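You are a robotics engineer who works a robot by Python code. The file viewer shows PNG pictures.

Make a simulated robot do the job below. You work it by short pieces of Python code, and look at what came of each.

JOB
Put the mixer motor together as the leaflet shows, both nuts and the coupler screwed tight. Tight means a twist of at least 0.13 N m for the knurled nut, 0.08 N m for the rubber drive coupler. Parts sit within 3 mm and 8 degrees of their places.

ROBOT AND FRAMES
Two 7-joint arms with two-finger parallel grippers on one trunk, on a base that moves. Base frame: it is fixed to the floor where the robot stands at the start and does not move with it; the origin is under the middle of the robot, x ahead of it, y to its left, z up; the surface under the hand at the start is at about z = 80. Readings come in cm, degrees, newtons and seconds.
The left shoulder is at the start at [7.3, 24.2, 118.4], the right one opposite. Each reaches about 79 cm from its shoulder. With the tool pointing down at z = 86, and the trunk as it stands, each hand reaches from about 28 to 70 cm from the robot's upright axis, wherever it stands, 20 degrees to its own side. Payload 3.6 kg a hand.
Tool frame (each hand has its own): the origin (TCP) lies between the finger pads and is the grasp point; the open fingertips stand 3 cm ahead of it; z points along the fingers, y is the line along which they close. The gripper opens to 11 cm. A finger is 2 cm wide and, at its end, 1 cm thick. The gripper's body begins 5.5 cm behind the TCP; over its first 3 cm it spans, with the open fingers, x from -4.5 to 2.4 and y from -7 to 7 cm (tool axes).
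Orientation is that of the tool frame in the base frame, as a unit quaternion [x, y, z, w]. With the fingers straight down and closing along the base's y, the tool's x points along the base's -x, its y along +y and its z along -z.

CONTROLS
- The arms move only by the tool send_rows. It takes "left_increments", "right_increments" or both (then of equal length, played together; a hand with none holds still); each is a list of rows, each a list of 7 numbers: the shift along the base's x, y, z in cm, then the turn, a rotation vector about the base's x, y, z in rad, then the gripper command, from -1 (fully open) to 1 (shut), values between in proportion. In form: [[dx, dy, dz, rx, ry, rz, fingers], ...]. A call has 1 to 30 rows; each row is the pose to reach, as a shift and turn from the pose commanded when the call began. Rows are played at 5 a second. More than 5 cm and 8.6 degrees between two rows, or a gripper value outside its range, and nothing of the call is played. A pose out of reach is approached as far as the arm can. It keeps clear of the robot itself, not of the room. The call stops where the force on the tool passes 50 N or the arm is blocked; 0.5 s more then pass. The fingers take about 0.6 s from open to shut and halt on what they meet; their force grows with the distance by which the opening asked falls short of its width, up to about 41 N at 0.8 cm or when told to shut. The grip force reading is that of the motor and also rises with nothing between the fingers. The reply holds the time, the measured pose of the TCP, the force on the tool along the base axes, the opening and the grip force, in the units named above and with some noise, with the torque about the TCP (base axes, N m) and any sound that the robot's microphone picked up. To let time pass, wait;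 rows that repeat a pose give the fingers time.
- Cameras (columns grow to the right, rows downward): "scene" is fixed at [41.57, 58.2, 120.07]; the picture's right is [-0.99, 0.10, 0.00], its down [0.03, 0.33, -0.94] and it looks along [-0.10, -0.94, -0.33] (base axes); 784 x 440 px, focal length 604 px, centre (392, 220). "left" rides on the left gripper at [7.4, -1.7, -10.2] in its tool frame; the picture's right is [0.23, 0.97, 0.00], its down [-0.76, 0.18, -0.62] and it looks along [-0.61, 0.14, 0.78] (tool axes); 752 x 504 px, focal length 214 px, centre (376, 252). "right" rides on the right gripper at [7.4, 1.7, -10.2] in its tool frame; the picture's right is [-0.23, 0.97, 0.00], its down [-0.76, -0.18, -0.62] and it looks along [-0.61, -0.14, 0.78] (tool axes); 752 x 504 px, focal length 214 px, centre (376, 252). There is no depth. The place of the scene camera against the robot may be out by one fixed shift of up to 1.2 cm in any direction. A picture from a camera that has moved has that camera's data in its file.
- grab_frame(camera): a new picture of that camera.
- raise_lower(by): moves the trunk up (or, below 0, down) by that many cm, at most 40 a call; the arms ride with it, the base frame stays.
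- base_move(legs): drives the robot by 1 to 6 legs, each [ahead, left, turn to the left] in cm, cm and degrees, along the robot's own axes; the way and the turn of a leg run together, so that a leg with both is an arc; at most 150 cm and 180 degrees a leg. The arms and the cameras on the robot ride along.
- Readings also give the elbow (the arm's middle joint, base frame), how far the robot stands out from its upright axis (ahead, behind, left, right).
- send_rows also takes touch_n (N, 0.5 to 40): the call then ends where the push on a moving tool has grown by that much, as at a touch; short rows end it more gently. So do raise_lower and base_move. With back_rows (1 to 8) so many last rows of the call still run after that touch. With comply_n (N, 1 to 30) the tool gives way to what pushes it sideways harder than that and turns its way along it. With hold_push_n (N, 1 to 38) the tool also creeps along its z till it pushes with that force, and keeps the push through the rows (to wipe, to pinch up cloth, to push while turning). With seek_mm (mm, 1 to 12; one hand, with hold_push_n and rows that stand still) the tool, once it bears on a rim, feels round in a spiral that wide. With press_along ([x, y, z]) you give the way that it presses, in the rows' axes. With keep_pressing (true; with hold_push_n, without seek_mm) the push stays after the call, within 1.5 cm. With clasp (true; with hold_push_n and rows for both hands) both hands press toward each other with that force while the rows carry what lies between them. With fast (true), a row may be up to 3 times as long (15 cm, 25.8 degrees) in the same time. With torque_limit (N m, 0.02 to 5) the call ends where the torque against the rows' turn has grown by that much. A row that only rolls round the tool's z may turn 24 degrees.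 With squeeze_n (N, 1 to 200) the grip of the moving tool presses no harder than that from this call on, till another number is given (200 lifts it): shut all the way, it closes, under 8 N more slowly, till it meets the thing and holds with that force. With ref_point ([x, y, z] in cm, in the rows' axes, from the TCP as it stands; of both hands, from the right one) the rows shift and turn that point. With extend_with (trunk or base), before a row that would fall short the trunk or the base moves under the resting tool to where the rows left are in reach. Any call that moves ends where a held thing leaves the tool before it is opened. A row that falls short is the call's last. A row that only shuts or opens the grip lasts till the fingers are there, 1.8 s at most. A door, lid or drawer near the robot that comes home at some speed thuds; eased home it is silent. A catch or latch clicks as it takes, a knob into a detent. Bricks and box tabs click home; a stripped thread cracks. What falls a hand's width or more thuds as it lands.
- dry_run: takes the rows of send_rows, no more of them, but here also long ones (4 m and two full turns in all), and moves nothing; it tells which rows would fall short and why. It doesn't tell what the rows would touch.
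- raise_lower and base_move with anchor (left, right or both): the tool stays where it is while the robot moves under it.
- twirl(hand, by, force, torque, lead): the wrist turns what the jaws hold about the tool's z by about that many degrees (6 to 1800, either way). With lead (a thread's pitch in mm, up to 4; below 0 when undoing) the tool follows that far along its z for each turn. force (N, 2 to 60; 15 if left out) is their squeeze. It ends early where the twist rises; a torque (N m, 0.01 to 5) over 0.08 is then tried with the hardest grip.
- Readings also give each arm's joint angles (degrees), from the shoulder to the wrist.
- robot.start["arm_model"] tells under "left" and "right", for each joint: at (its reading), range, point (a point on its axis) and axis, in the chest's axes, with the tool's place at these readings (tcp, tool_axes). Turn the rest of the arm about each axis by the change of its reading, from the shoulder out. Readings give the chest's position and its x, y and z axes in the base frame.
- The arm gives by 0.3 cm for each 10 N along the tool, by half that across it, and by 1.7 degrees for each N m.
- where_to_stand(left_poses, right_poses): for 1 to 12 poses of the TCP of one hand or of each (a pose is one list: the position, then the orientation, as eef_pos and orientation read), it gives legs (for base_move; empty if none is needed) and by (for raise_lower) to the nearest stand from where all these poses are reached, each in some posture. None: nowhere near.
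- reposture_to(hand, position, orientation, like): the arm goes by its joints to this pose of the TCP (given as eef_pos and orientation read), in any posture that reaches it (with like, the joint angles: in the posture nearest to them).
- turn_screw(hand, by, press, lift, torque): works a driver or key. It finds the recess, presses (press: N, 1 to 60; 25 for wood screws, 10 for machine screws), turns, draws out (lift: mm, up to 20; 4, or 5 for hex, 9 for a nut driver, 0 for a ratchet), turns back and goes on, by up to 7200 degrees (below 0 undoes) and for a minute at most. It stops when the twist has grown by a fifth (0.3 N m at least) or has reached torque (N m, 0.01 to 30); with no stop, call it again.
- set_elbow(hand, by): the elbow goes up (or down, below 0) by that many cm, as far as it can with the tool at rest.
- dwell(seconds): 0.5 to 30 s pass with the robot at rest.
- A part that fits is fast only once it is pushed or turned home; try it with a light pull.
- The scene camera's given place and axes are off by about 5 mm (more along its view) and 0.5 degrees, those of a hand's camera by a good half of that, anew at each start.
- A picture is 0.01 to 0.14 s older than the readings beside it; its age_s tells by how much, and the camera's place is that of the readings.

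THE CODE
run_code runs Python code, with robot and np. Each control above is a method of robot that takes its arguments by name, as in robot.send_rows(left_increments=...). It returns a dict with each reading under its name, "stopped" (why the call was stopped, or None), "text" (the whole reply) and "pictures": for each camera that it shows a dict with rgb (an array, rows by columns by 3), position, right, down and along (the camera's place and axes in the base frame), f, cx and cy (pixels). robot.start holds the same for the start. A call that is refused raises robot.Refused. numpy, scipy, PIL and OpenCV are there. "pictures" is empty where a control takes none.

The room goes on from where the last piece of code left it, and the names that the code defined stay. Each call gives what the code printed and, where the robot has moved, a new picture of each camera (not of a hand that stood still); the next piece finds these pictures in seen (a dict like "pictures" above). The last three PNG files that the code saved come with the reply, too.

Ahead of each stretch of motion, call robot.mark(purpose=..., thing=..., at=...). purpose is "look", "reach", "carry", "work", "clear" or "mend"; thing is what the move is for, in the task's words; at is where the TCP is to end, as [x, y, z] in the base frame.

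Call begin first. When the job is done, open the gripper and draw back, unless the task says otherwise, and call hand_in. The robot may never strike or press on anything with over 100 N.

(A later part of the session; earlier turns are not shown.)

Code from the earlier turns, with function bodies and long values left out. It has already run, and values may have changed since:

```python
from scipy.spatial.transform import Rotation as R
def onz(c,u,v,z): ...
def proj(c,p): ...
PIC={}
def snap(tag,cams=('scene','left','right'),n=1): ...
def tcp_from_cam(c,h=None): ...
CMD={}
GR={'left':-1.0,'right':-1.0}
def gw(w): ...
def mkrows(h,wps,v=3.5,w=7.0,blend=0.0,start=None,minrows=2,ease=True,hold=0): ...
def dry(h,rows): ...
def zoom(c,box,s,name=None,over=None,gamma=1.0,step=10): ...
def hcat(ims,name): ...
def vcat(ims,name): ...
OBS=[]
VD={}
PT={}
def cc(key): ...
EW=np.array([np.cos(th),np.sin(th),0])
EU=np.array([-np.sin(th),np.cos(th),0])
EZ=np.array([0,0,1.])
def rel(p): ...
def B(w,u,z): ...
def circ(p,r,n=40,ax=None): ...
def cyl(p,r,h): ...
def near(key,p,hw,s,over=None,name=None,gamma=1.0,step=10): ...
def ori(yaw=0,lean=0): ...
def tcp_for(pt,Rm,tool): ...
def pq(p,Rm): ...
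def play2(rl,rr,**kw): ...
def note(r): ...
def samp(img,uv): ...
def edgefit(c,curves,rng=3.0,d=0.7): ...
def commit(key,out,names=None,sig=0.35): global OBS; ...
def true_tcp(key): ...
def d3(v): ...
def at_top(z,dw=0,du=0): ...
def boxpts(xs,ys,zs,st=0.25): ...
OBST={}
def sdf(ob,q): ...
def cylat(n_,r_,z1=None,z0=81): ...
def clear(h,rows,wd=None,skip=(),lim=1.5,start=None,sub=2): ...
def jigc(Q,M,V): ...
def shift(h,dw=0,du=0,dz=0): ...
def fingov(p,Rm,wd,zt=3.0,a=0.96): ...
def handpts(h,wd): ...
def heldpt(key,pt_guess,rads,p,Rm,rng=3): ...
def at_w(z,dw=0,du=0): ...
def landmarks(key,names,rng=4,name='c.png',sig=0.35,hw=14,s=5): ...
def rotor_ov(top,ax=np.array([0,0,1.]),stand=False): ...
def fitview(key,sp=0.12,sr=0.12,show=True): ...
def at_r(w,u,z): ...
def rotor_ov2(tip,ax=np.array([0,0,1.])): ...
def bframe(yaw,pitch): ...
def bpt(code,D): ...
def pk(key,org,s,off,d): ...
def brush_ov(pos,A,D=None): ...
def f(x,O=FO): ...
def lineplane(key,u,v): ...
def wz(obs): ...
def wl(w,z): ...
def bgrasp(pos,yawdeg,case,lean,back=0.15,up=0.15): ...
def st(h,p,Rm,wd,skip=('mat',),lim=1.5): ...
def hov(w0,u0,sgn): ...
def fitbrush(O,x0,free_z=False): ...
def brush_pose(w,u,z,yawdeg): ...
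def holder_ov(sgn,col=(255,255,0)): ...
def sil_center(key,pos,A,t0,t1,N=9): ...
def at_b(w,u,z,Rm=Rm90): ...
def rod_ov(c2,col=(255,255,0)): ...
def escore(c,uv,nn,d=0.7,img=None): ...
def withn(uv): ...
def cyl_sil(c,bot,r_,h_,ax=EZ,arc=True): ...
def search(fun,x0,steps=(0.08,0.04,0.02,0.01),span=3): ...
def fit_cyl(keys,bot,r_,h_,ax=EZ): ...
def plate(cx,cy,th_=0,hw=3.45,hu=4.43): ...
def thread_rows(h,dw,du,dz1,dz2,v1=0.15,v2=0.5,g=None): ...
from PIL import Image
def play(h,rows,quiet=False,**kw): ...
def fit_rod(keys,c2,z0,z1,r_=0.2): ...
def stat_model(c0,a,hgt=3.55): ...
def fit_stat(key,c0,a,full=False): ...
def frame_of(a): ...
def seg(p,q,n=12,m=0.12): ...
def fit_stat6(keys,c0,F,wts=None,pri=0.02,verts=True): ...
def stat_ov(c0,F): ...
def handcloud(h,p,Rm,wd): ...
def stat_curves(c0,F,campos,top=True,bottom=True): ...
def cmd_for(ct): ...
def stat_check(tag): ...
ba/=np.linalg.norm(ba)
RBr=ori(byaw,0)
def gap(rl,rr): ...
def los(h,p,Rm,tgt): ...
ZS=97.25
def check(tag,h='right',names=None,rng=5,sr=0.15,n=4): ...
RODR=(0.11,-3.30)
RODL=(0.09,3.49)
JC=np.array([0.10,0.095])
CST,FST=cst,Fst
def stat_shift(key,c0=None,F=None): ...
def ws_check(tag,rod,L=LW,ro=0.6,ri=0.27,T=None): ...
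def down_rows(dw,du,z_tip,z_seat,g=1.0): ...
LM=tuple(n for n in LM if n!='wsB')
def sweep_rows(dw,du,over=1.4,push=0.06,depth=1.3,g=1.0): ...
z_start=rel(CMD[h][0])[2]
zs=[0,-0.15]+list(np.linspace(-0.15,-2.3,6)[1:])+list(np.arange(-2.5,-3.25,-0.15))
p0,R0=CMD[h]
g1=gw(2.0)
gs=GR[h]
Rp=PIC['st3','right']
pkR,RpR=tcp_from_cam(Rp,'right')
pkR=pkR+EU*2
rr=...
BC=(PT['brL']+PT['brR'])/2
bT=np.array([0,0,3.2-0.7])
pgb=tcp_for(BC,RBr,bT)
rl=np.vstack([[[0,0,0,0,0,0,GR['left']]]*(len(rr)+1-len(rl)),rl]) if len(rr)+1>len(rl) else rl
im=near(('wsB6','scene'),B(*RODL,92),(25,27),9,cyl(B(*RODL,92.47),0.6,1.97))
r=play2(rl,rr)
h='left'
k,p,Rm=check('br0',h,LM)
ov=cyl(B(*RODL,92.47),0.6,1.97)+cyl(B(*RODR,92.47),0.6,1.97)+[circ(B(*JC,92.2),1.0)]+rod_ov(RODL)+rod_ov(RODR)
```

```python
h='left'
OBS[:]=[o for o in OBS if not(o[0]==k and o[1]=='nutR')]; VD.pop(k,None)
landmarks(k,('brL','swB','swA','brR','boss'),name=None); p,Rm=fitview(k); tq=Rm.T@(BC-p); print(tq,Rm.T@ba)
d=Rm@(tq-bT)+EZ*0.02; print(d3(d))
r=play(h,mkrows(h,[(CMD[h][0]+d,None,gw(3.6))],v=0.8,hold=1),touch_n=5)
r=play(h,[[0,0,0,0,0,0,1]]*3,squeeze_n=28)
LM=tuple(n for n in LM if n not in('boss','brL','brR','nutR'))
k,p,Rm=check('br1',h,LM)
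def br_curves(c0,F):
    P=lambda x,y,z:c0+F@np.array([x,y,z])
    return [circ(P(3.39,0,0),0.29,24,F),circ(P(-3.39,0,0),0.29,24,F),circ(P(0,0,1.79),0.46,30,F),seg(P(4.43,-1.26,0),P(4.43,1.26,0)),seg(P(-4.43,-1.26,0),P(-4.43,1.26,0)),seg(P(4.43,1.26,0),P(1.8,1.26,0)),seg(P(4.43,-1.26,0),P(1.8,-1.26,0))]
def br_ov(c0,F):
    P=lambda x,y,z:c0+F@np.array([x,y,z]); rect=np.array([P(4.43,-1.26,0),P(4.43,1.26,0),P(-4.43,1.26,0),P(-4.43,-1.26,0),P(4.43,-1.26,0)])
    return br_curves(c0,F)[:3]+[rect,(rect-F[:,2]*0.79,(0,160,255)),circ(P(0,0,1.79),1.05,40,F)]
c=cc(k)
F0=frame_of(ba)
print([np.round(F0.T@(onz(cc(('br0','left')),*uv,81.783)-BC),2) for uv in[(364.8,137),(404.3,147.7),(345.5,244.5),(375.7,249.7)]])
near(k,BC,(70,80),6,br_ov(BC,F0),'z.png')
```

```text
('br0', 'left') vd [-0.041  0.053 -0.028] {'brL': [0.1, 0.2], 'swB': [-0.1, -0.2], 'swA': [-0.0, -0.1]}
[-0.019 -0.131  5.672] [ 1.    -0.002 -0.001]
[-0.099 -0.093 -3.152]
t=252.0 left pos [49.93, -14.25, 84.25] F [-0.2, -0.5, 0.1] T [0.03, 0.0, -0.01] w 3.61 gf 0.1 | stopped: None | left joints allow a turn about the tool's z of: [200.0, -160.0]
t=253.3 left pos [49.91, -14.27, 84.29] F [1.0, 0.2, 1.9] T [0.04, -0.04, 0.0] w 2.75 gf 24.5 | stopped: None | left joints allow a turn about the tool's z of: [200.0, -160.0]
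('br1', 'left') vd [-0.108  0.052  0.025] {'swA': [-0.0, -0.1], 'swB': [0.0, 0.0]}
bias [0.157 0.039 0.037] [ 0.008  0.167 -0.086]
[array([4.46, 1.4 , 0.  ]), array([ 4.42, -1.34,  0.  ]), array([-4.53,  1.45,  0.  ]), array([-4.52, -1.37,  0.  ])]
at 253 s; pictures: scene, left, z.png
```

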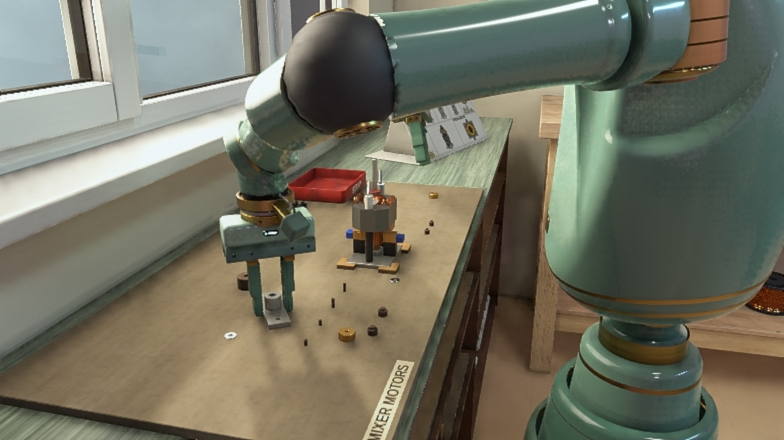

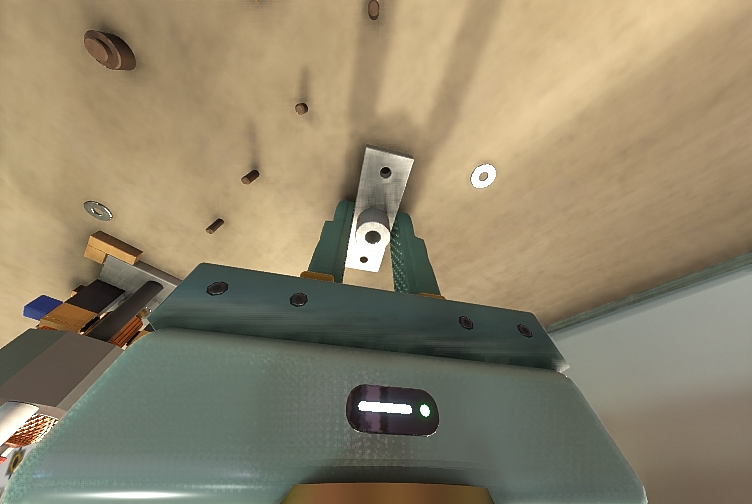

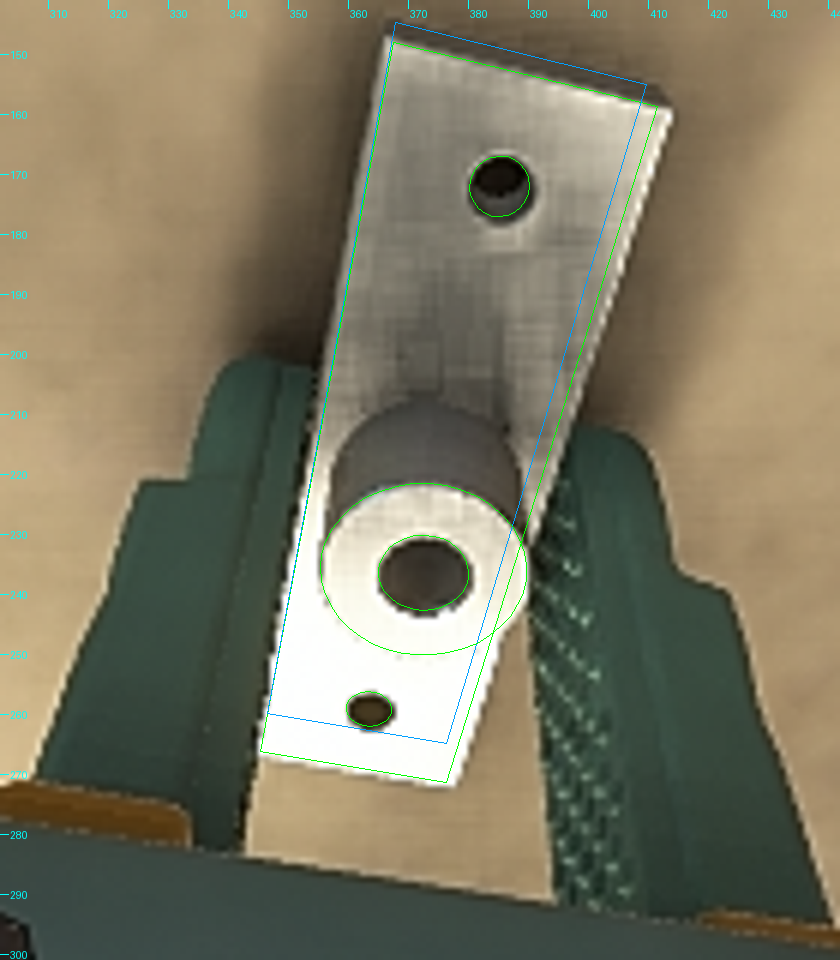

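```python
BL,BW=4.48,1.39
def br_curves(c0,F,own=True):
    P=lambda x,y,z:c0+F@np.array([x,y,z])
    return [circ(P(3.39,0,0),0.32,24,F),circ(P(-3.39,0,0),0.32,24,F),circ(P(0,0,1.79),0.48,30,F),seg(P(BL,-BW,0),P(BL,BW,0)),seg(P(-BL,-BW,0),P(-BL,BW,0)),seg(P(BL,BW,0),P(1.8,BW,0)),seg(P(BL,-BW,0),P(1.8,-BW,0))]
def br_ov(c0,F):
    P=lambda x,y,z:c0+F@np.array([x,y,z]); rect=np.array([P(BL,-BW,0),P(BL,BW,0),P(-BL,BW,0),P(-BL,-BW,0),P(BL,-BW,0)])
    return br_curves(c0,F)[:3]+[rect,(rect-F[:,2]*0.79,(0,160,255)),circ(P(0,0,1.79),1.05,40,F)]
def fit_br(key,c0,F,fixz=True):
    c=cc(key); im=c['rgb'].astype(np.float32)
    pose=lambda x:(c0+x[0]*EW+x[1]*EU,R.from_rotvec(EZ*x[2]*0.25).as_matrix()@F)
    def f(x):
        q=[withn(proj(c,cv)) for cv in br_curves(*pose(x))]
        return escore(c,np.vstack([a for a,b in q]),np.vstack([b for a,b in q]),img=im).mean()
    return pose(search(f,[0,0,0],steps=(0.05,0.025,0.01)))
cb,Fb=fit_br(k,BC,F0); bT=Rm.T@(cb-p); RHb=Fb.T@Rm; print(bT,Rm.T@Fb[:,0])
del OBST['boss']
ang=np.degrees(np.arctan2(RODL[1]-RODR[1],RODL[0]-RODR[0])); print(ang)
Rb=frame_of(B(*RODL,90)-B(*RODR,90))@RHb
tgt=tcp_for(B(*JC,ZS+0.5+0.79),Rb,bT)-(0.13*EW+0.04*EU-0.05*EZ)
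p0,R0=CMD[h]; w_,u_,z_=rel(tgt)
rows=mkrows(h,[(p0+EZ*3,R0,1),(B(w_+2.5,u_+8,z_+0.7),ori(-82,0),1),(tgt+EZ*0.7,Rb,1),(tgt,Rb,1)],v=2.3,blend=0.6,hold=3)
cl=clear(h,rows,wd=2.75); print(len(rows),cl); print(dry(h,rows))
print(np.round([rel(p0+rw[:3]-EZ*3.3) for rw in rows],1).tolist())
robot.mark(purpose='carry',thing='bridge over the shaft and both tie rods',at=tcp_for(B(*JC,93.26),Rb,bT).tolist())
r=play(h,rows)
def br_check(tag):
    k,p,Rm=check(tag,h,LM)
    landmarks((tag,'right'),LM+('nutR',),name=None); fitview((tag,'right'),show=False)
    ss=stat_shift(k); print('stator seems shifted',ss)
    cb,Fb=fit_br(k,p+Rm@bT,Rm@RHb.T); print('bridge',rel(cb).round(3),'axis %.2f'%np.degrees(np.arctan2(Fb[:,0]@EU,Fb[:,0]@EW)),(Rm.T@(cb-p)).round(3),np.degrees(d3(Fb[:,2])[:2]).round(2))
    keys=[k,(tag,'scene'),(tag,'right')]
    ov=br_ov(cb,Fb)+rod_ov(RODL)+rod_ov(RODR)+stat_ov(CST,FST)[:1]+[(c_,(255,0,0)) for c_ in cyl(B(*JC,ZS),0.4,4)]
    hcat([near(k,cb-EZ*1+EU*1.5,(50,75),4.5,ov),near(keys[1],cb-EZ*2,(25,35),9,ov),near(keys[2],cb-EZ*2,(75,40),5.5,ov)],'z.png')
    return keys,cb,Fb,ss
keys,cb,Fb,ss=br_check('br2')
print('shaft',fit_rod([keys[1],keys[2]],JC,93.2,96.3,0.4))
```

```text
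[0.032 0.022 2.586] [ 1.    -0.002  0.002]
90.16876469459267
20 [(0.13, ('mat', 'tip'), 0.0), (1.09, ('shaft', 'tip'), 17.0)]
every row is in reach
[[8.1, 21.2, 81.7], [8.0, 21.1, 83.4], [7.6, 20.2, 85.1], [7.0, 18.8, 86.6], [6.5, 17.4, 88.2], [5.9, 16.0, 89.7], [5.3, 14.7, 91.2], [4.7, 13.3, 92.8], [4.1, 11.9, 94.3], [3.5, 10.5, 95.8], [2.9, 9.1, 97.4], [2.3, 7.5, 98.4], [1.7, 5.5, 98.6], [1.0, 3.5, 98.6], [0.4, 1.4, 98.6], [-0.0, 0.1, 98.3], [-0.0, 0.0, 97.9], [-0.0, 0.0, 97.9], [-0.0, 0.0, 97.9], [-0.0, 0.0, 97.9]]
t=257.4 left pos [35.4, -31.43, 101.29] F [0.2, 0.5, 0.0] T [-0.01, 0.02, 0.0] w 2.75 gf 24.7 | stopped: None | left joints allow a turn about the tool's z of: [240.0, -190.0]
('br2', 'left') vd [ 0.026  0.092 -0.076] {'swA': [0.1, -0.1], 'stand': [-0.1, 0.0]}
bias [ 0.277  0.219 -0.044] [ 0.104  0.076 -0.057]
stator seems shifted [-0.06  0.02]
bridge [ 0.259  0.289 98.546] axis 90.11 [0.042 0.037 2.585] [ 0.08 -0.1 ]
shaft [ 0.03  -0.125]
at 257 s; pictures: scene, left, z.png
```

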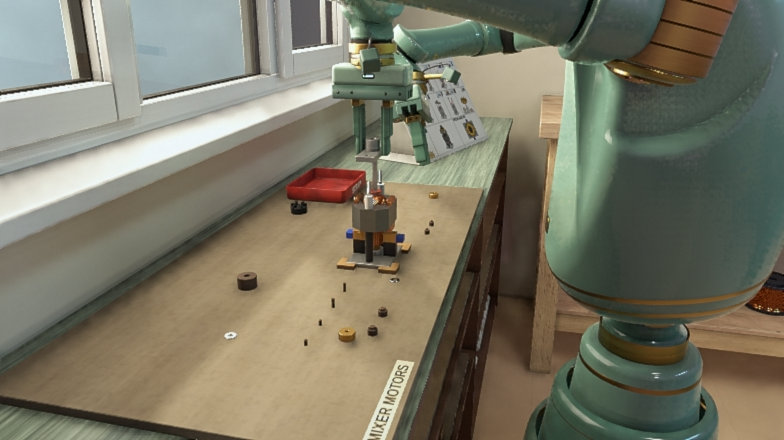

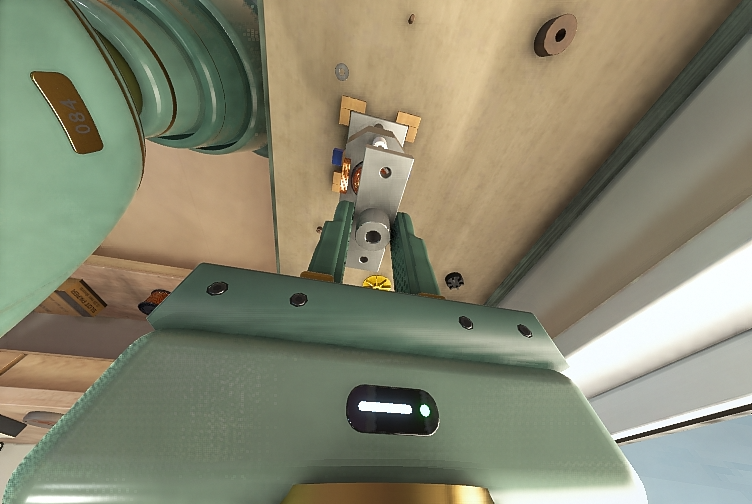

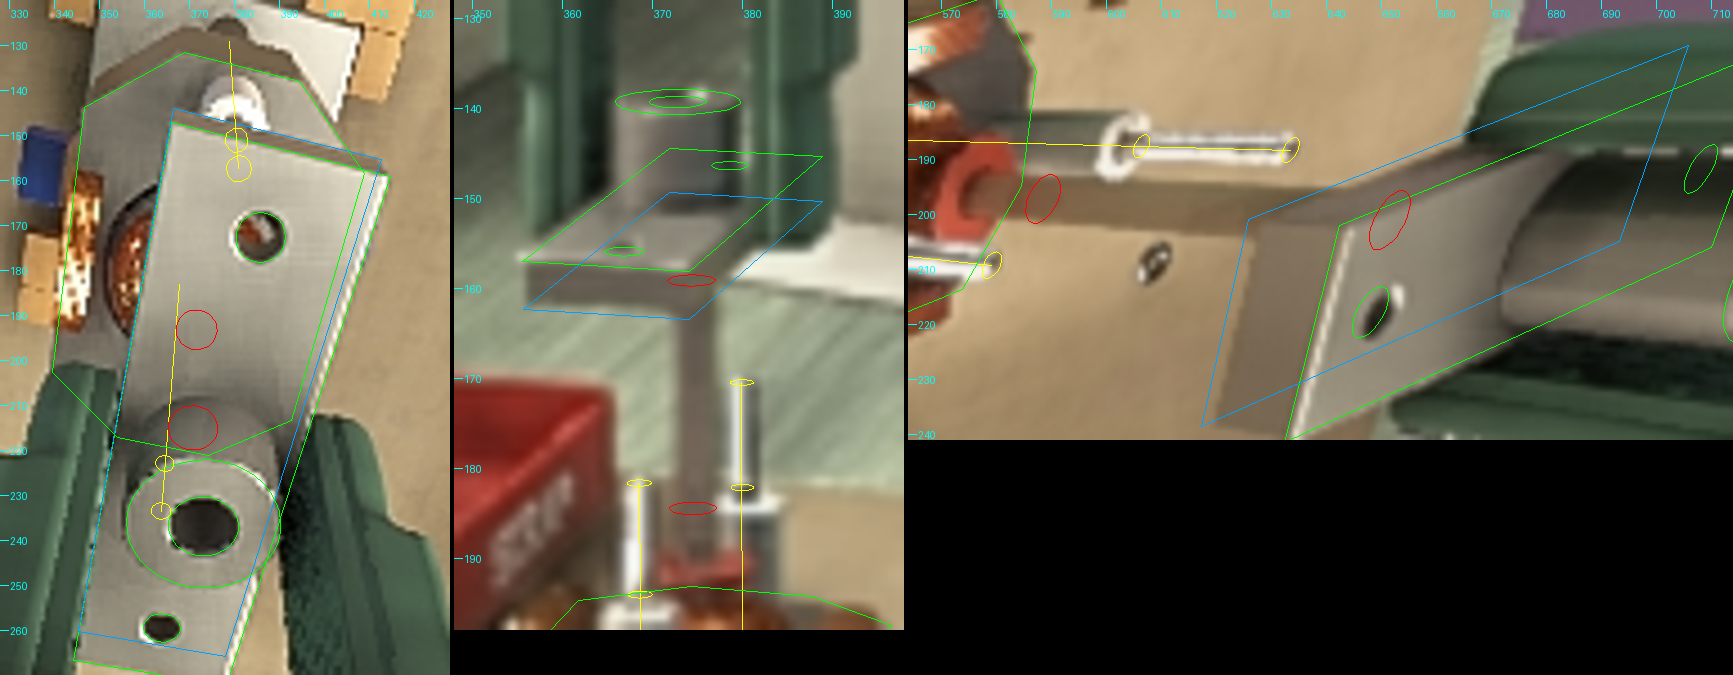

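```python
ims=[]
for kk in[('wsB2','right'),('wsB3','right'),('wsB4','right'),('wsB5','right')]:
    c=cc(kk); g=B(*JC,ZS); sh=edgefit(c,[circ(g,0.31)],4); q=onz(c,*(proj(c,g)+sh),ZS)
    g2=B(*RODR,94.62); sh2=edgefit(c,[circ(g2,0.17)],2); q2=onz(c,*(proj(c,g2)+sh2),94.62)
    print(rel(q).round(2),rel(q2).round(2),stat_shift(kk))
    ims.append(near(kk,q,(22,22),9,[circ(q,0.31),circ(q-EZ*0.1,0.4)]))
    ims.append(near(kk,q2,(22,22),9,[circ(q2,0.17)]))
vcat([hcat(ims[::2],None),hcat(ims[1::2],None)],'z.png')
c2,F2=fit_stat6([('br0','right'),('br0','scene'),('br1','left')],CST,FST,pri=0.1)
```

```text
[ 0.13  0.15 97.25] [ 0.1  -3.25 94.62] [0.03 0.03]
[ 0.1   0.17 97.25] [ 0.07 -3.25 94.62] [0.   0.03]
[ 0.1   0.17 97.25] [ 0.07 -3.26 94.62] [-0.01  0.04]
[ 0.13  0.16 97.25] [ 0.09 -3.23 94.62] [-0.02  0.06]
stator [ 0.074  0.145 90.481] axis 91.63 up [0.58 0.16]
at 257 s; pictures: z.png
```

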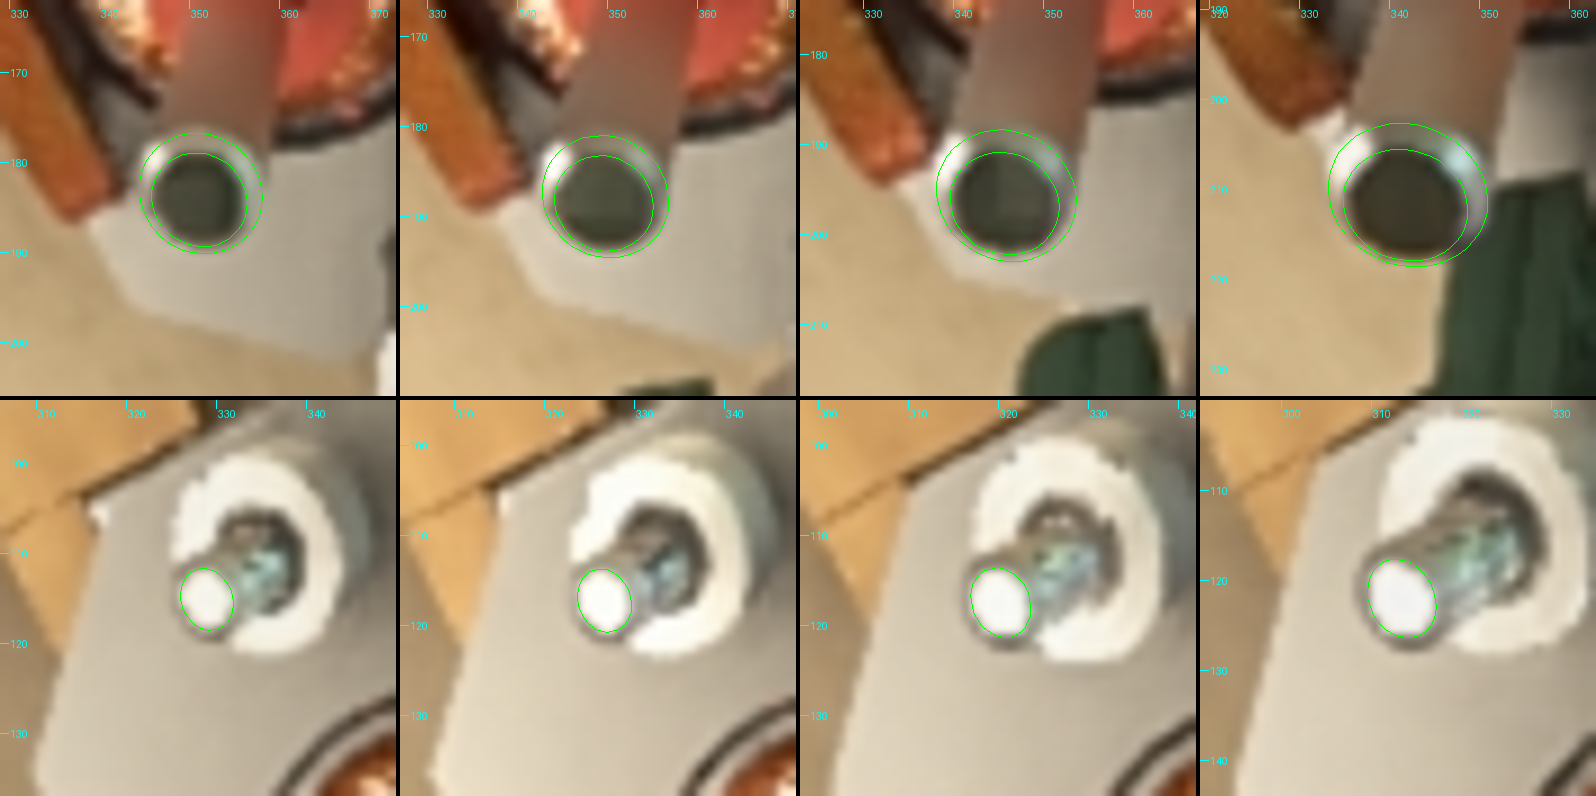

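```python
z_start=rel(CMD[h][0])[2]
rows=thread_rows(h,-0.20,-0.14,-0.95,-2.75)
rows=np.vstack([rows[:1],rows,rows[-1:],rows[-1:]])
r=play(h,rows,touch_n=3)
print(rel(CMD[h][0]), rel(CMD[h][0])[2]-z_start)
keys,cb,Fb,ss=br_check('br3')
```

```text
t=260.6 left pos [34.94, -31.49, 98.31] F [-0.5, 0.1, 0.1] T [0.02, -0.01, -0.02] w 2.75 gf 24.8 | stopped: None | left joints allow a turn about the tool's z of: [240.0, -190.0]
[-0.246 -0.122 98.425] -2.75
('br3', 'left') vd [ 0.038  0.07  -0.174] {'swA': [0.2, -0.1], 'stand': [-0.1, 0.0]}
bias [ 0.163  0.164 -0.106] [ 0.145  0.032 -0.088]
stator seems shifted [-0.07  0.03]
bridge [-0.053  0.096 95.734] axis 90.08 [0.042 0.037 2.586] [ 0.03 -0.14]
at 261 s; pictures: scene, left, z.png
```

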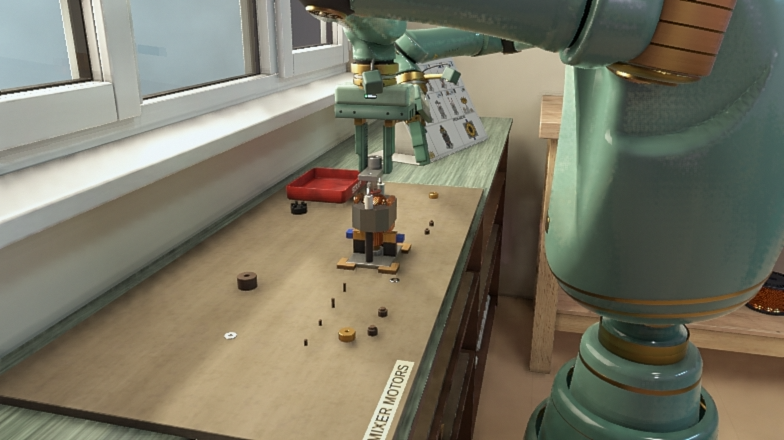

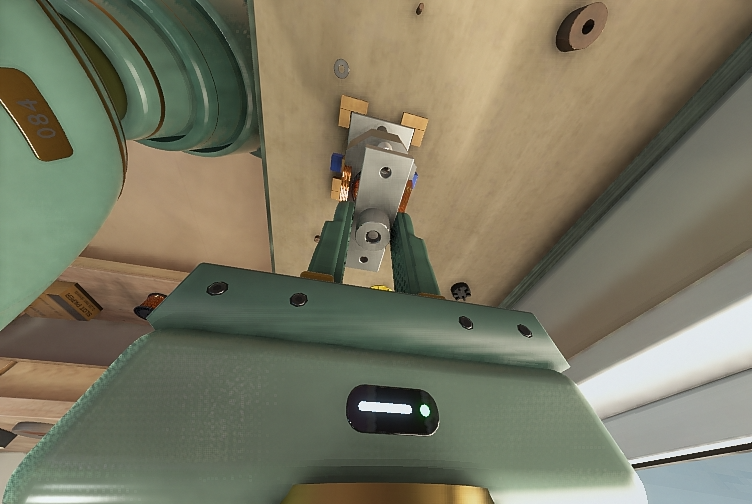

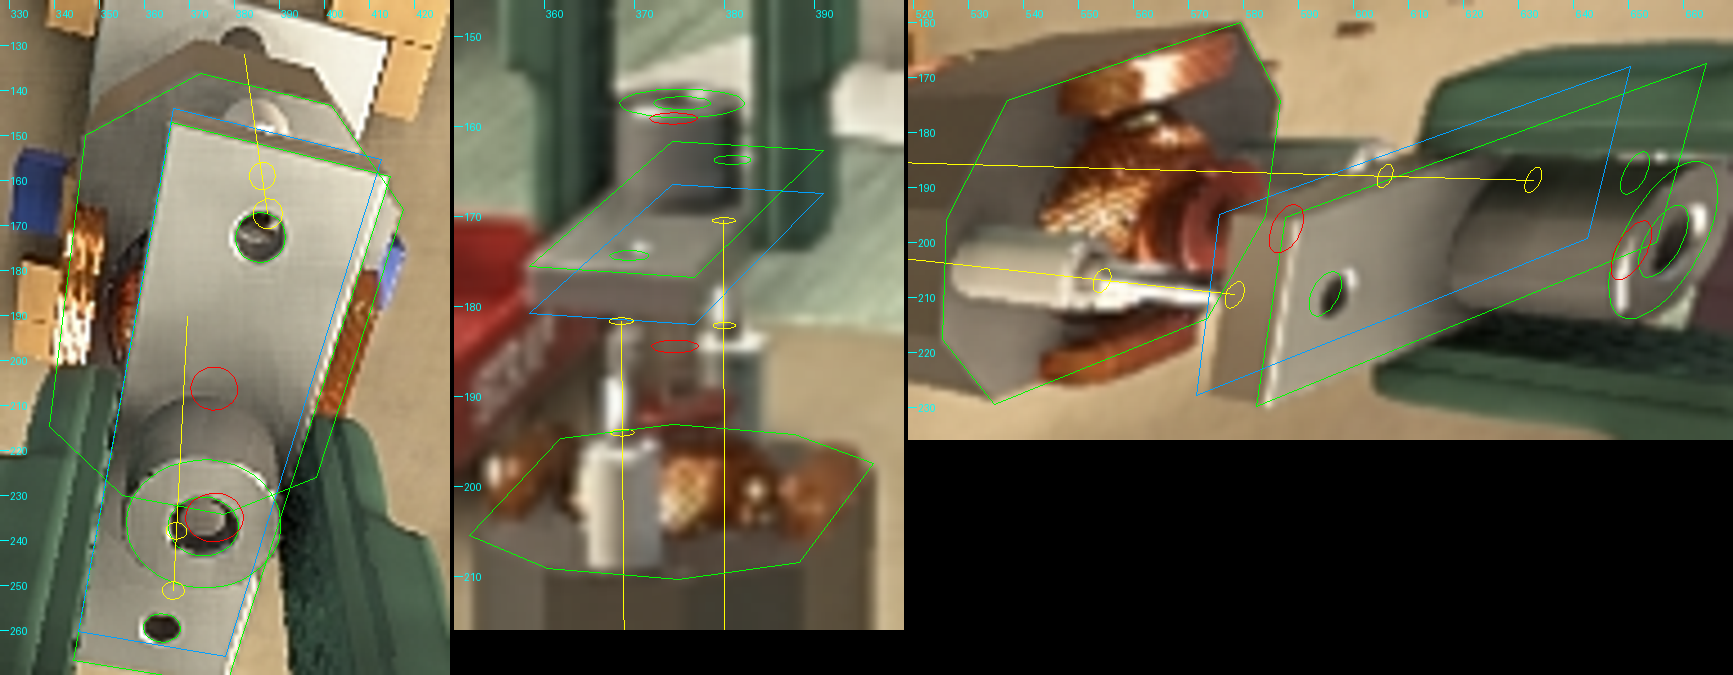

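```python
z_start=rel(CMD[h][0])[2]
rows=down_rows(0.06,0.02,-0.35,-2.5); print(len(rows))
r=play(h,rows,touch_n=4)
print(rel(CMD[h][0]), rel(CMD[h][0])[2]-z_start)
keys,cb,Fb,ss=br_check('br4')
```

```text
14
t=263.6 left pos [35.16, -31.52, 96.05] F [-0.1, -1.9, -0.5] T [-0.07, 0.01, -0.01] w 2.75 gf 24.2 | stopped: stopped in row 13 (left hand): the force on the tool changed by as much as was asked; the commanded pose now lies on the row's line, as far along as the tool got | left joints allow a turn about the tool's z of: [230.0, -190.0] / stopped in row 13 (left hand): the force on the tool changed by as much as was asked; the commanded pose now lies on the row's line, as far along as the tool got
[-0.023  0.075 96.067] -2.358672625527518
('br4', 'left') vd [ 0.015  0.03  -0.026] {'swA': [0.0, -0.0], 'stand': [-0.0, -0.0]}
bias [ 0.014  0.033 -0.028] [ 0.017 -0.002 -0.009]
stator seems shifted [-0.08  0.01]
bridge [ 0.003  0.157 93.453] axis 89.83 [0.042 0.022 2.586] [ 0.1  -0.04]
at 264 s; pictures: scene, left, z.png
```

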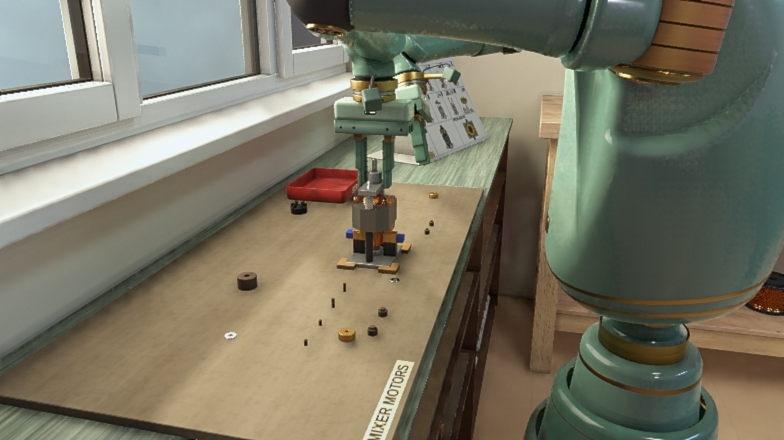

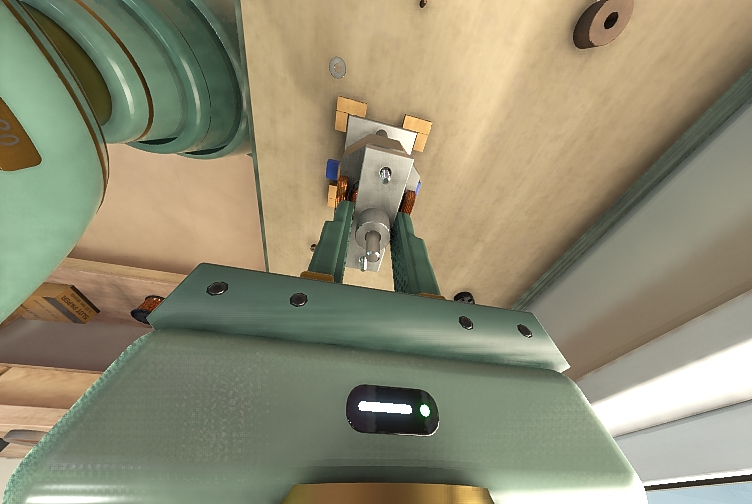

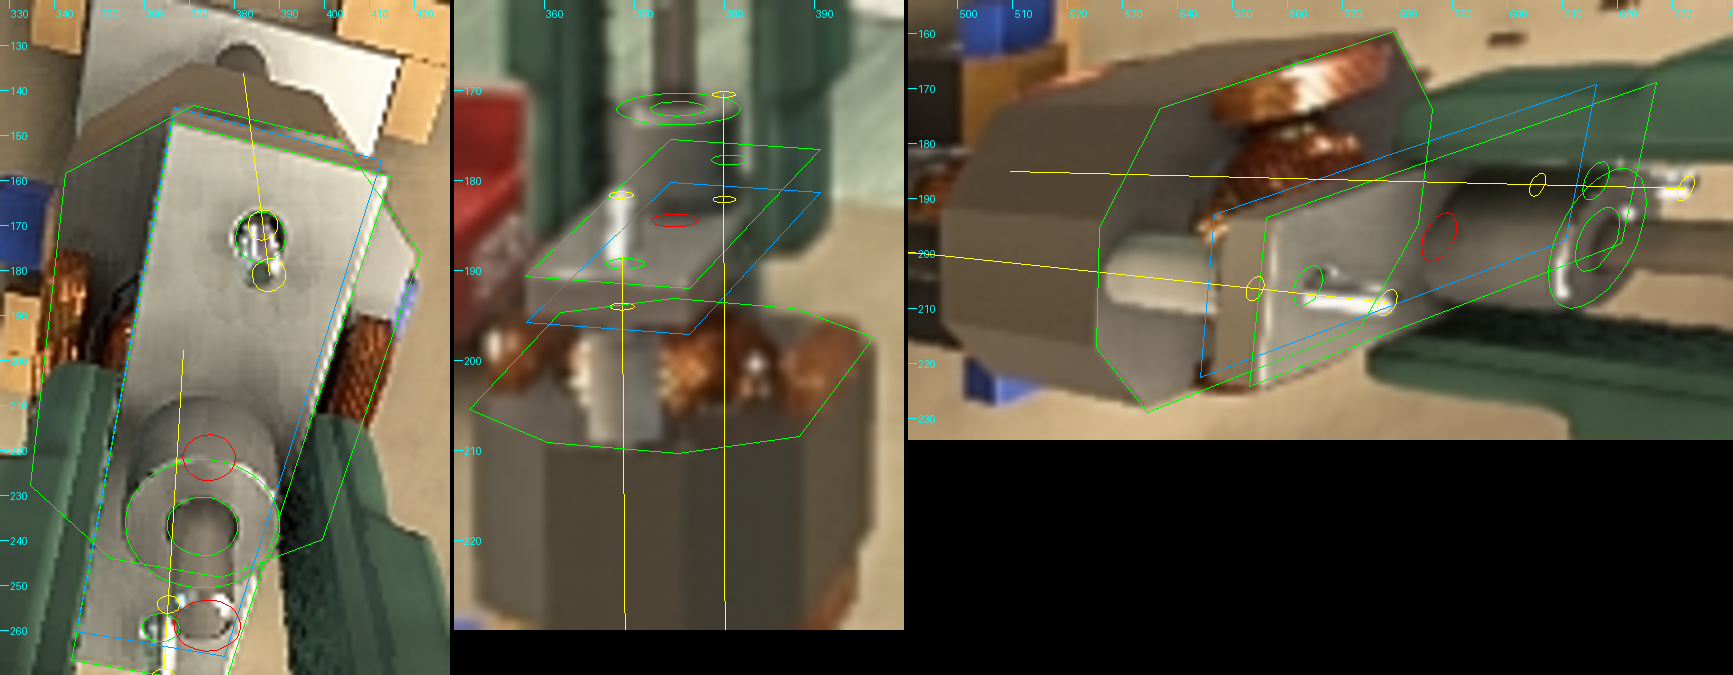

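```python
h='left'
JC=np.array([0.07,0.11]); RODR=(0.08,-3.28); RODL=(0.07,3.50)
OBST['bridge']=('box',(JC[0]-1.4,JC[1]-4.5,92.45),(JC[0]+1.4,JC[1]+4.5,93.35)); OBST['bossP']=('cyl',*JC,1.05,93,95.15); OBST['shaft']=('cyl',*JC,0.4,81,97.25)
p0,R0=CMD[h]; g1=gw(3.6); gs=GR[h]; GR[h]=g1
RsL=ori(-80,0); psB=PT['swB']*[1,1,0]+EZ*84.2
rl=mkrows(h,[(p0+EZ*5.6,R0,g1),(B(2.5,7,101),RsL,gw(3.2)),(psB+EZ*5.5,RsL,gw(2.6)),(psB+EZ*1.4,RsL,gw(2.6))],v=2.8,blend=0.6,hold=3)
print(len(rl),clear(h,rl)); print(dry(h,rl)); GR[h]=gs
RsR=ori(100,0); psA=PT['swA']*[1,1,0]+EZ*84.2
pr,Rr=CMD['right']; mid=lambda A,B_,f_:R.from_rotvec(R.from_matrix(B_@A.T).as_rotvec()*f_).as_matrix()@A
rr=mkrows('right',[(B(-7,-8,101),mid(Rr,RsR,0.55),gw(2.6)),(B(-6,6,99),RsR,gw(2.6)),(psA+EZ*9+EU*0.2,RsR,gw(2.6)),(psA+EZ*1.4,RsR,gw(2.6))],v=2.8,blend=0.6,hold=3)
print(len(rr),clear('right',rr,lim=2.5)); print(dry('right',rr))
print(clear('right',mkrows('right',[(psA,RsR,gw(2.6))],start=(psA+EZ*2,RsR)),start=(psA+EZ*2,RsR),lim=2.5))
rr=np.vstack([[[0,0,0,0,0,0,GR['right']]]*2,rr]); print(gap(rl,rr))
print(sorted(set(t for t,c_ in PIC)))
```

```text
21 [(0.29, ('bridge', 'tip'), 0.0), (0.64, ('bossP', 'tip'), 0.5), (0.69, ('bossP', 'fing'), 0.0), (0.93, ('dome', 'tip'), 0.0), (1.25, ('shaft', 'tip'), 3.5), (1.31, ('shaft', 'fing'), 1.5), (1.4, ('coilF', 'tip'), 0.0), (1.4, ('mat', 'tip'), 18.0), (1.42, ('coilN', 'tip'), 0.0)]
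every row is in reach
25 [(1.33, ('bridge', 'body'), 22.0), (1.4, ('mat', 'tip'), 22.0), (1.43, ('plate', 'tip'), 22.0), (1.53, ('statorP', 'body'), 22.0), (2.05, ('bossP', 'cam'), 25.0), (2.08, ('wsL', 'body'), 22.0), (2.32, ('bridge', 'tip'), 16.5), (2.34, ('bridge', 'cam'), 22.0), (2.4, ('bridge', 'fing'), 17.5), (2.42, ('bridge', 'carr'), 20.5), (2.46, ('rodL', 'body'), 22.0), (2.47, ('statorP', 'carr'), 25.0)]
right hand would fall short: row 11, 12, 13, 14, 15, 16, 17, 18, 19, 20, 21, 22, 23, 24, 25 (row 11: the arm would meet the other arm; short by 0.8 cm and 3.0 degrees; the last pose is in reach with the trunk moved by -15.0 cm; with extend_with the robot looks for a place from which the rows are in reach)
[(0.0, ('mat', 'tip'), 3.0), (1.29, ('plate', 'tip'), 2.0), (1.33, ('bridge', 'body'), 0.0), (1.42, ('statorP', 'body'), 3.0), (1.51, ('bridge', 'cam'), 3.0), (1.78, ('bridge', 'flange'), 3.0), (2.05, ('bossP', 'cam'), 3.0), (2.08, ('wsL', 'body'), 0.0), (2.12, ('plate', 'fing'), 3.0), (2.35, ('coilN', 'cam'), 3.0), (2.46, ('rodL', 'body'), 0.0), (2.47, ('statorP', 'carr'), 3.0), (2.5, ('bridge', 'carr'), 0.0)]
[11.6, 11.9, 12.2, 12.4, 12.8, 13.6, 14.6, 15.6, 17.0, 18.4, 19.3, 20.0, 20.6, 20.9, 21.1, 20.6, 18.2, 16.2, 15.1, 13.9, 13.3, 13.4, 13.4, 13.4, 13.4, 13.4, 13.4]
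['S', 'b1', 'b10', 'b2', 'b3', 'b4', 'b5', 'b6', 'b7', 'b8', 'b9', 'base', 'br0', 'br1', 'br2', 'br3', 'br4', 'bsB0', 'bsB1', 'bsB2', 'bsB3', 'bsB4', 'bsB5', 'f1', 'f2', 'f3', 'f4', 'f5', 'f6', 'f7', 'leafA', 'leafB', 'n1', 'n2', 'n3', 'n4', 'n5', 'n6', 'n7', 'n8', 'n9', 'r1', 'r2', 'r3', 'r4', 'res0', 'rw0', 'rw1', 'rw2', 'rw3', 's1', 's2', 's3', 's4', 'sceneavg', 'spA_rel', 'st0', 'st1', 'st2', 'st3', 'st4', 'st5', 'st6', 'st7', 'st8', 'st9', 'start', 'w1', 'w2', 'w3', 'w4', 'w5', 'w6', 'w7', 'wsA0', 'wsA1', 'wsA2', 'wsA3', 'wsA4', 'wsB0', 'wsB1', 'wsB2', 'wsB3', 'wsB4', 'wsB5', 'wsB6']
at 264 s; pictures: scene
```

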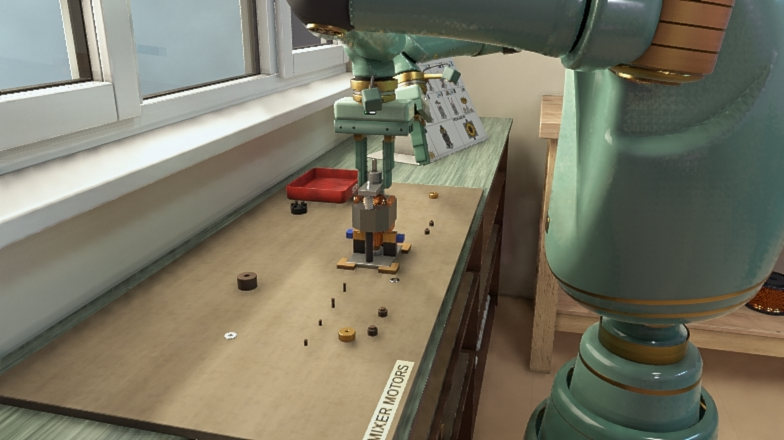

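```python
h='left'
robot.mark(purpose='clear',thing='bridge',at=(p0+EZ*5.6).tolist())
r=play(h,[[0,0,0,0,0,0,g1]]*2)
robot.mark(purpose='reach',thing='first steel washer',at=psB.tolist())
r=play(h,rl)
k,p,Rm=check('swB0',h,('nutL','stand','swA'))
landmarks(('swB0','right'),LM+('nutR',),name=None); fitview(('swB0','right'))
q,tq=heldpt(k,PT['swB'],(0.75,0.26),p,Rm,rng=5); print(rel(q),tq)
ov=br_ov(B(*JC,93.26),frame_of(EU))+rod_ov(RODL)+rod_ov(RODR)+stat_ov(CST,FST)[:1]
hcat([near(k,q,35,6,[circ(q,0.75),circ(q,0.26)]),near(('swB0','scene'),B(0,0,93),(25,32),9,ov),near(('swB0','right'),B(0,0,93),(70,40),6,ov)],'z.png')
for kk in PIC:
    if kk[0] in('leafA','leafB'): print(kk,PIC[kk]['rgb'].shape)
kk=[kk for kk in PIC if kk[0] in('leafA','leafB')]
hcat([Image.fromarray(PIC[a]['rgb']) for a in kk[:2]],'z2.png')
```

```text
t=264.4 left pos [35.09, -31.23, 96.09] F [-0.4, -0.3, 0.4] T [0.04, -0.02, -0.04] w 3.55 gf 0.2 | stopped: None | left joints allow a turn about the tool's z of: [230.0, -190.0]
t=268.7 left pos [54.84, -8.49, 85.67] F [0.8, -0.2, 1.2] T [-0.01, 0.0, -0.02] w 2.68 gf 0.1 | stopped: None | left joints allow a turn about the tool's z of: [160.0, -200.0]
('swB0', 'left') vd [-0.039  0.05  -0.004] {'nutL': [-0.0, -0.0]}
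bias [0.073 0.052 0.046] [-0.379  0.126  0.205]
('swB0', 'right') vd [ 0.028 -0.144  0.018] {'swA': [0.0, 0.5], 'nutL': [0.2, -0.1], 'stand': [-0.2, -0.4], 'nutR': [-0.1, 0.0]}
[10.664 28.271 81.15 ] [ 0.003 -0.153  4.497]
('leafA', 'right') (504, 752, 3)
('leafB', 'right') (504, 752, 3)
at 269 s; pictures: scene, left, z.png, z2.png
```

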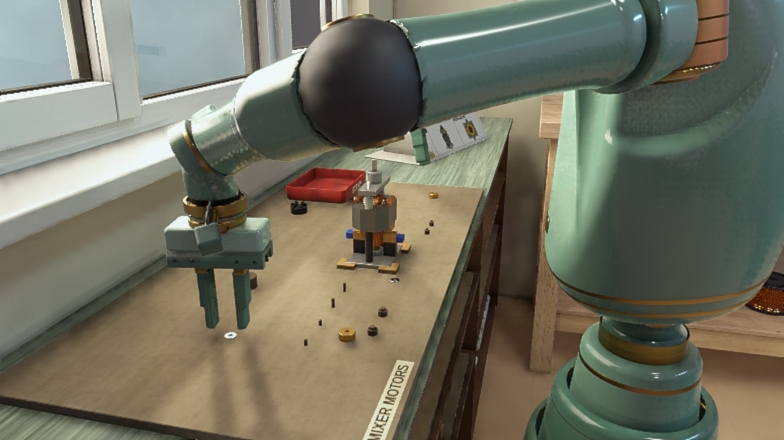

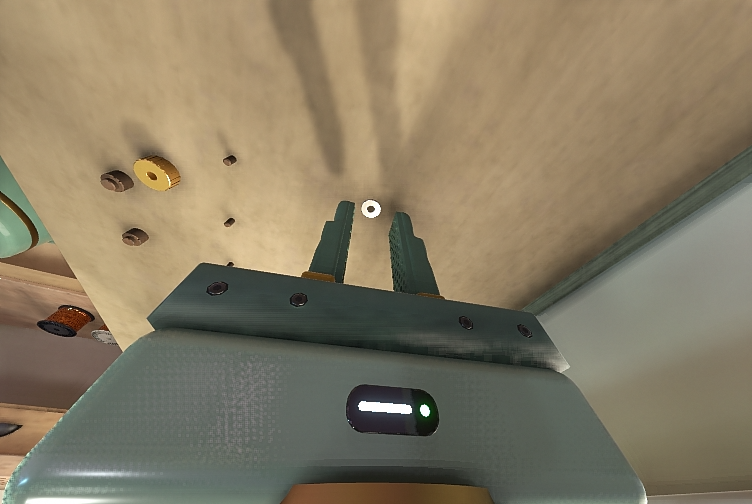

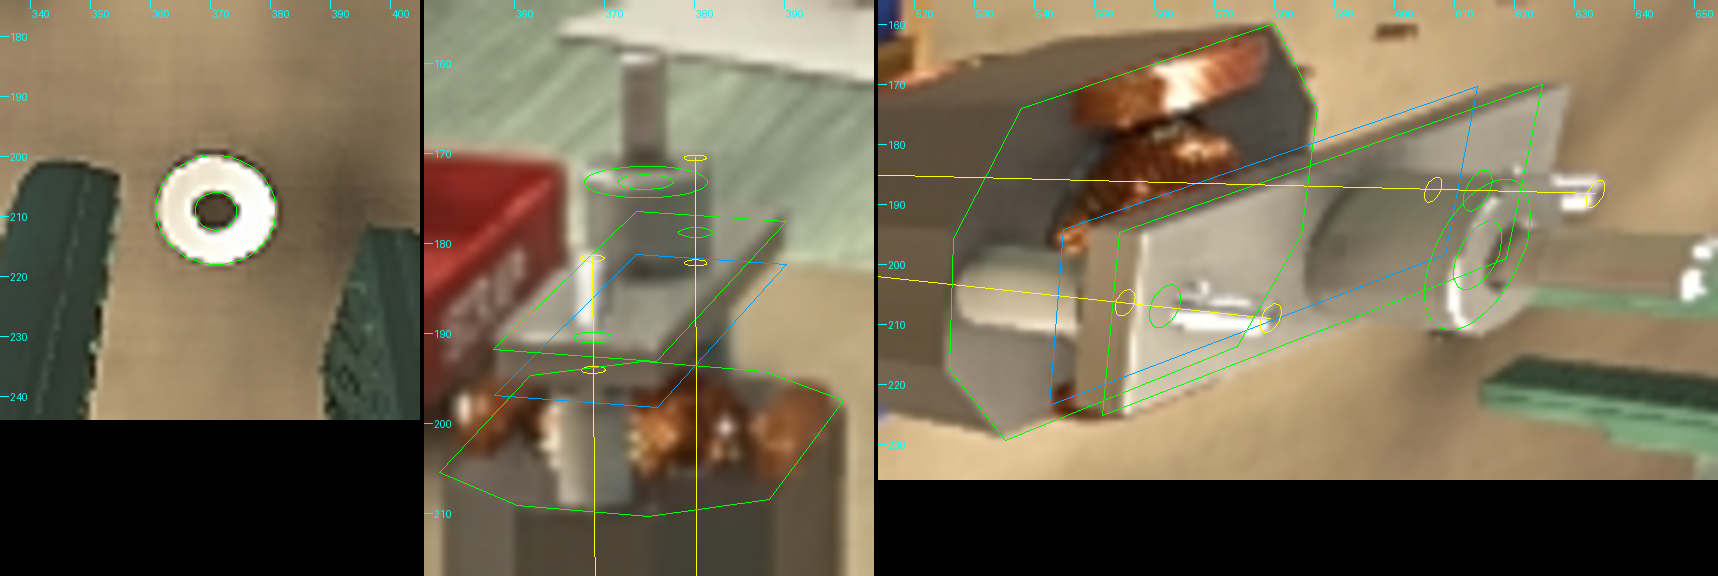

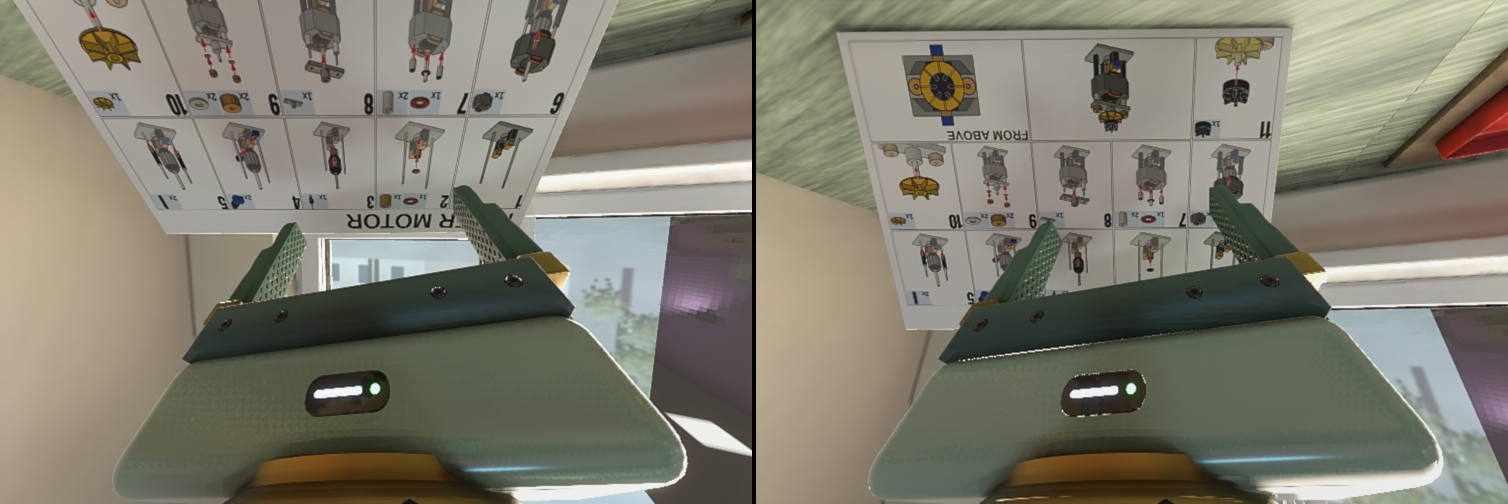

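```python
snap('brk',n=12)
VD['brk','right']=VD['swB0','right']
a=[zoom(PIC[t,'scene'],(352,165,396,215),14,gamma=0.8) for t in('br0','brk')]
b=[zoom(PIC[t,'right'],(520,185,585,230),11,gamma=0.8) for t in('br0','brk')]
hcat(a,'z.png'); hcat(b,'z2.png')
c=PIC['leafB','right']; im=Image.fromarray(c['rgb']).crop((100,25,540,235)).rotate(180).resize((440*4,210*4),Image.LANCZOS); im.save('z3.png')
```

```text
at 269 s; pictures: z.png, z2.png, z3.png
```

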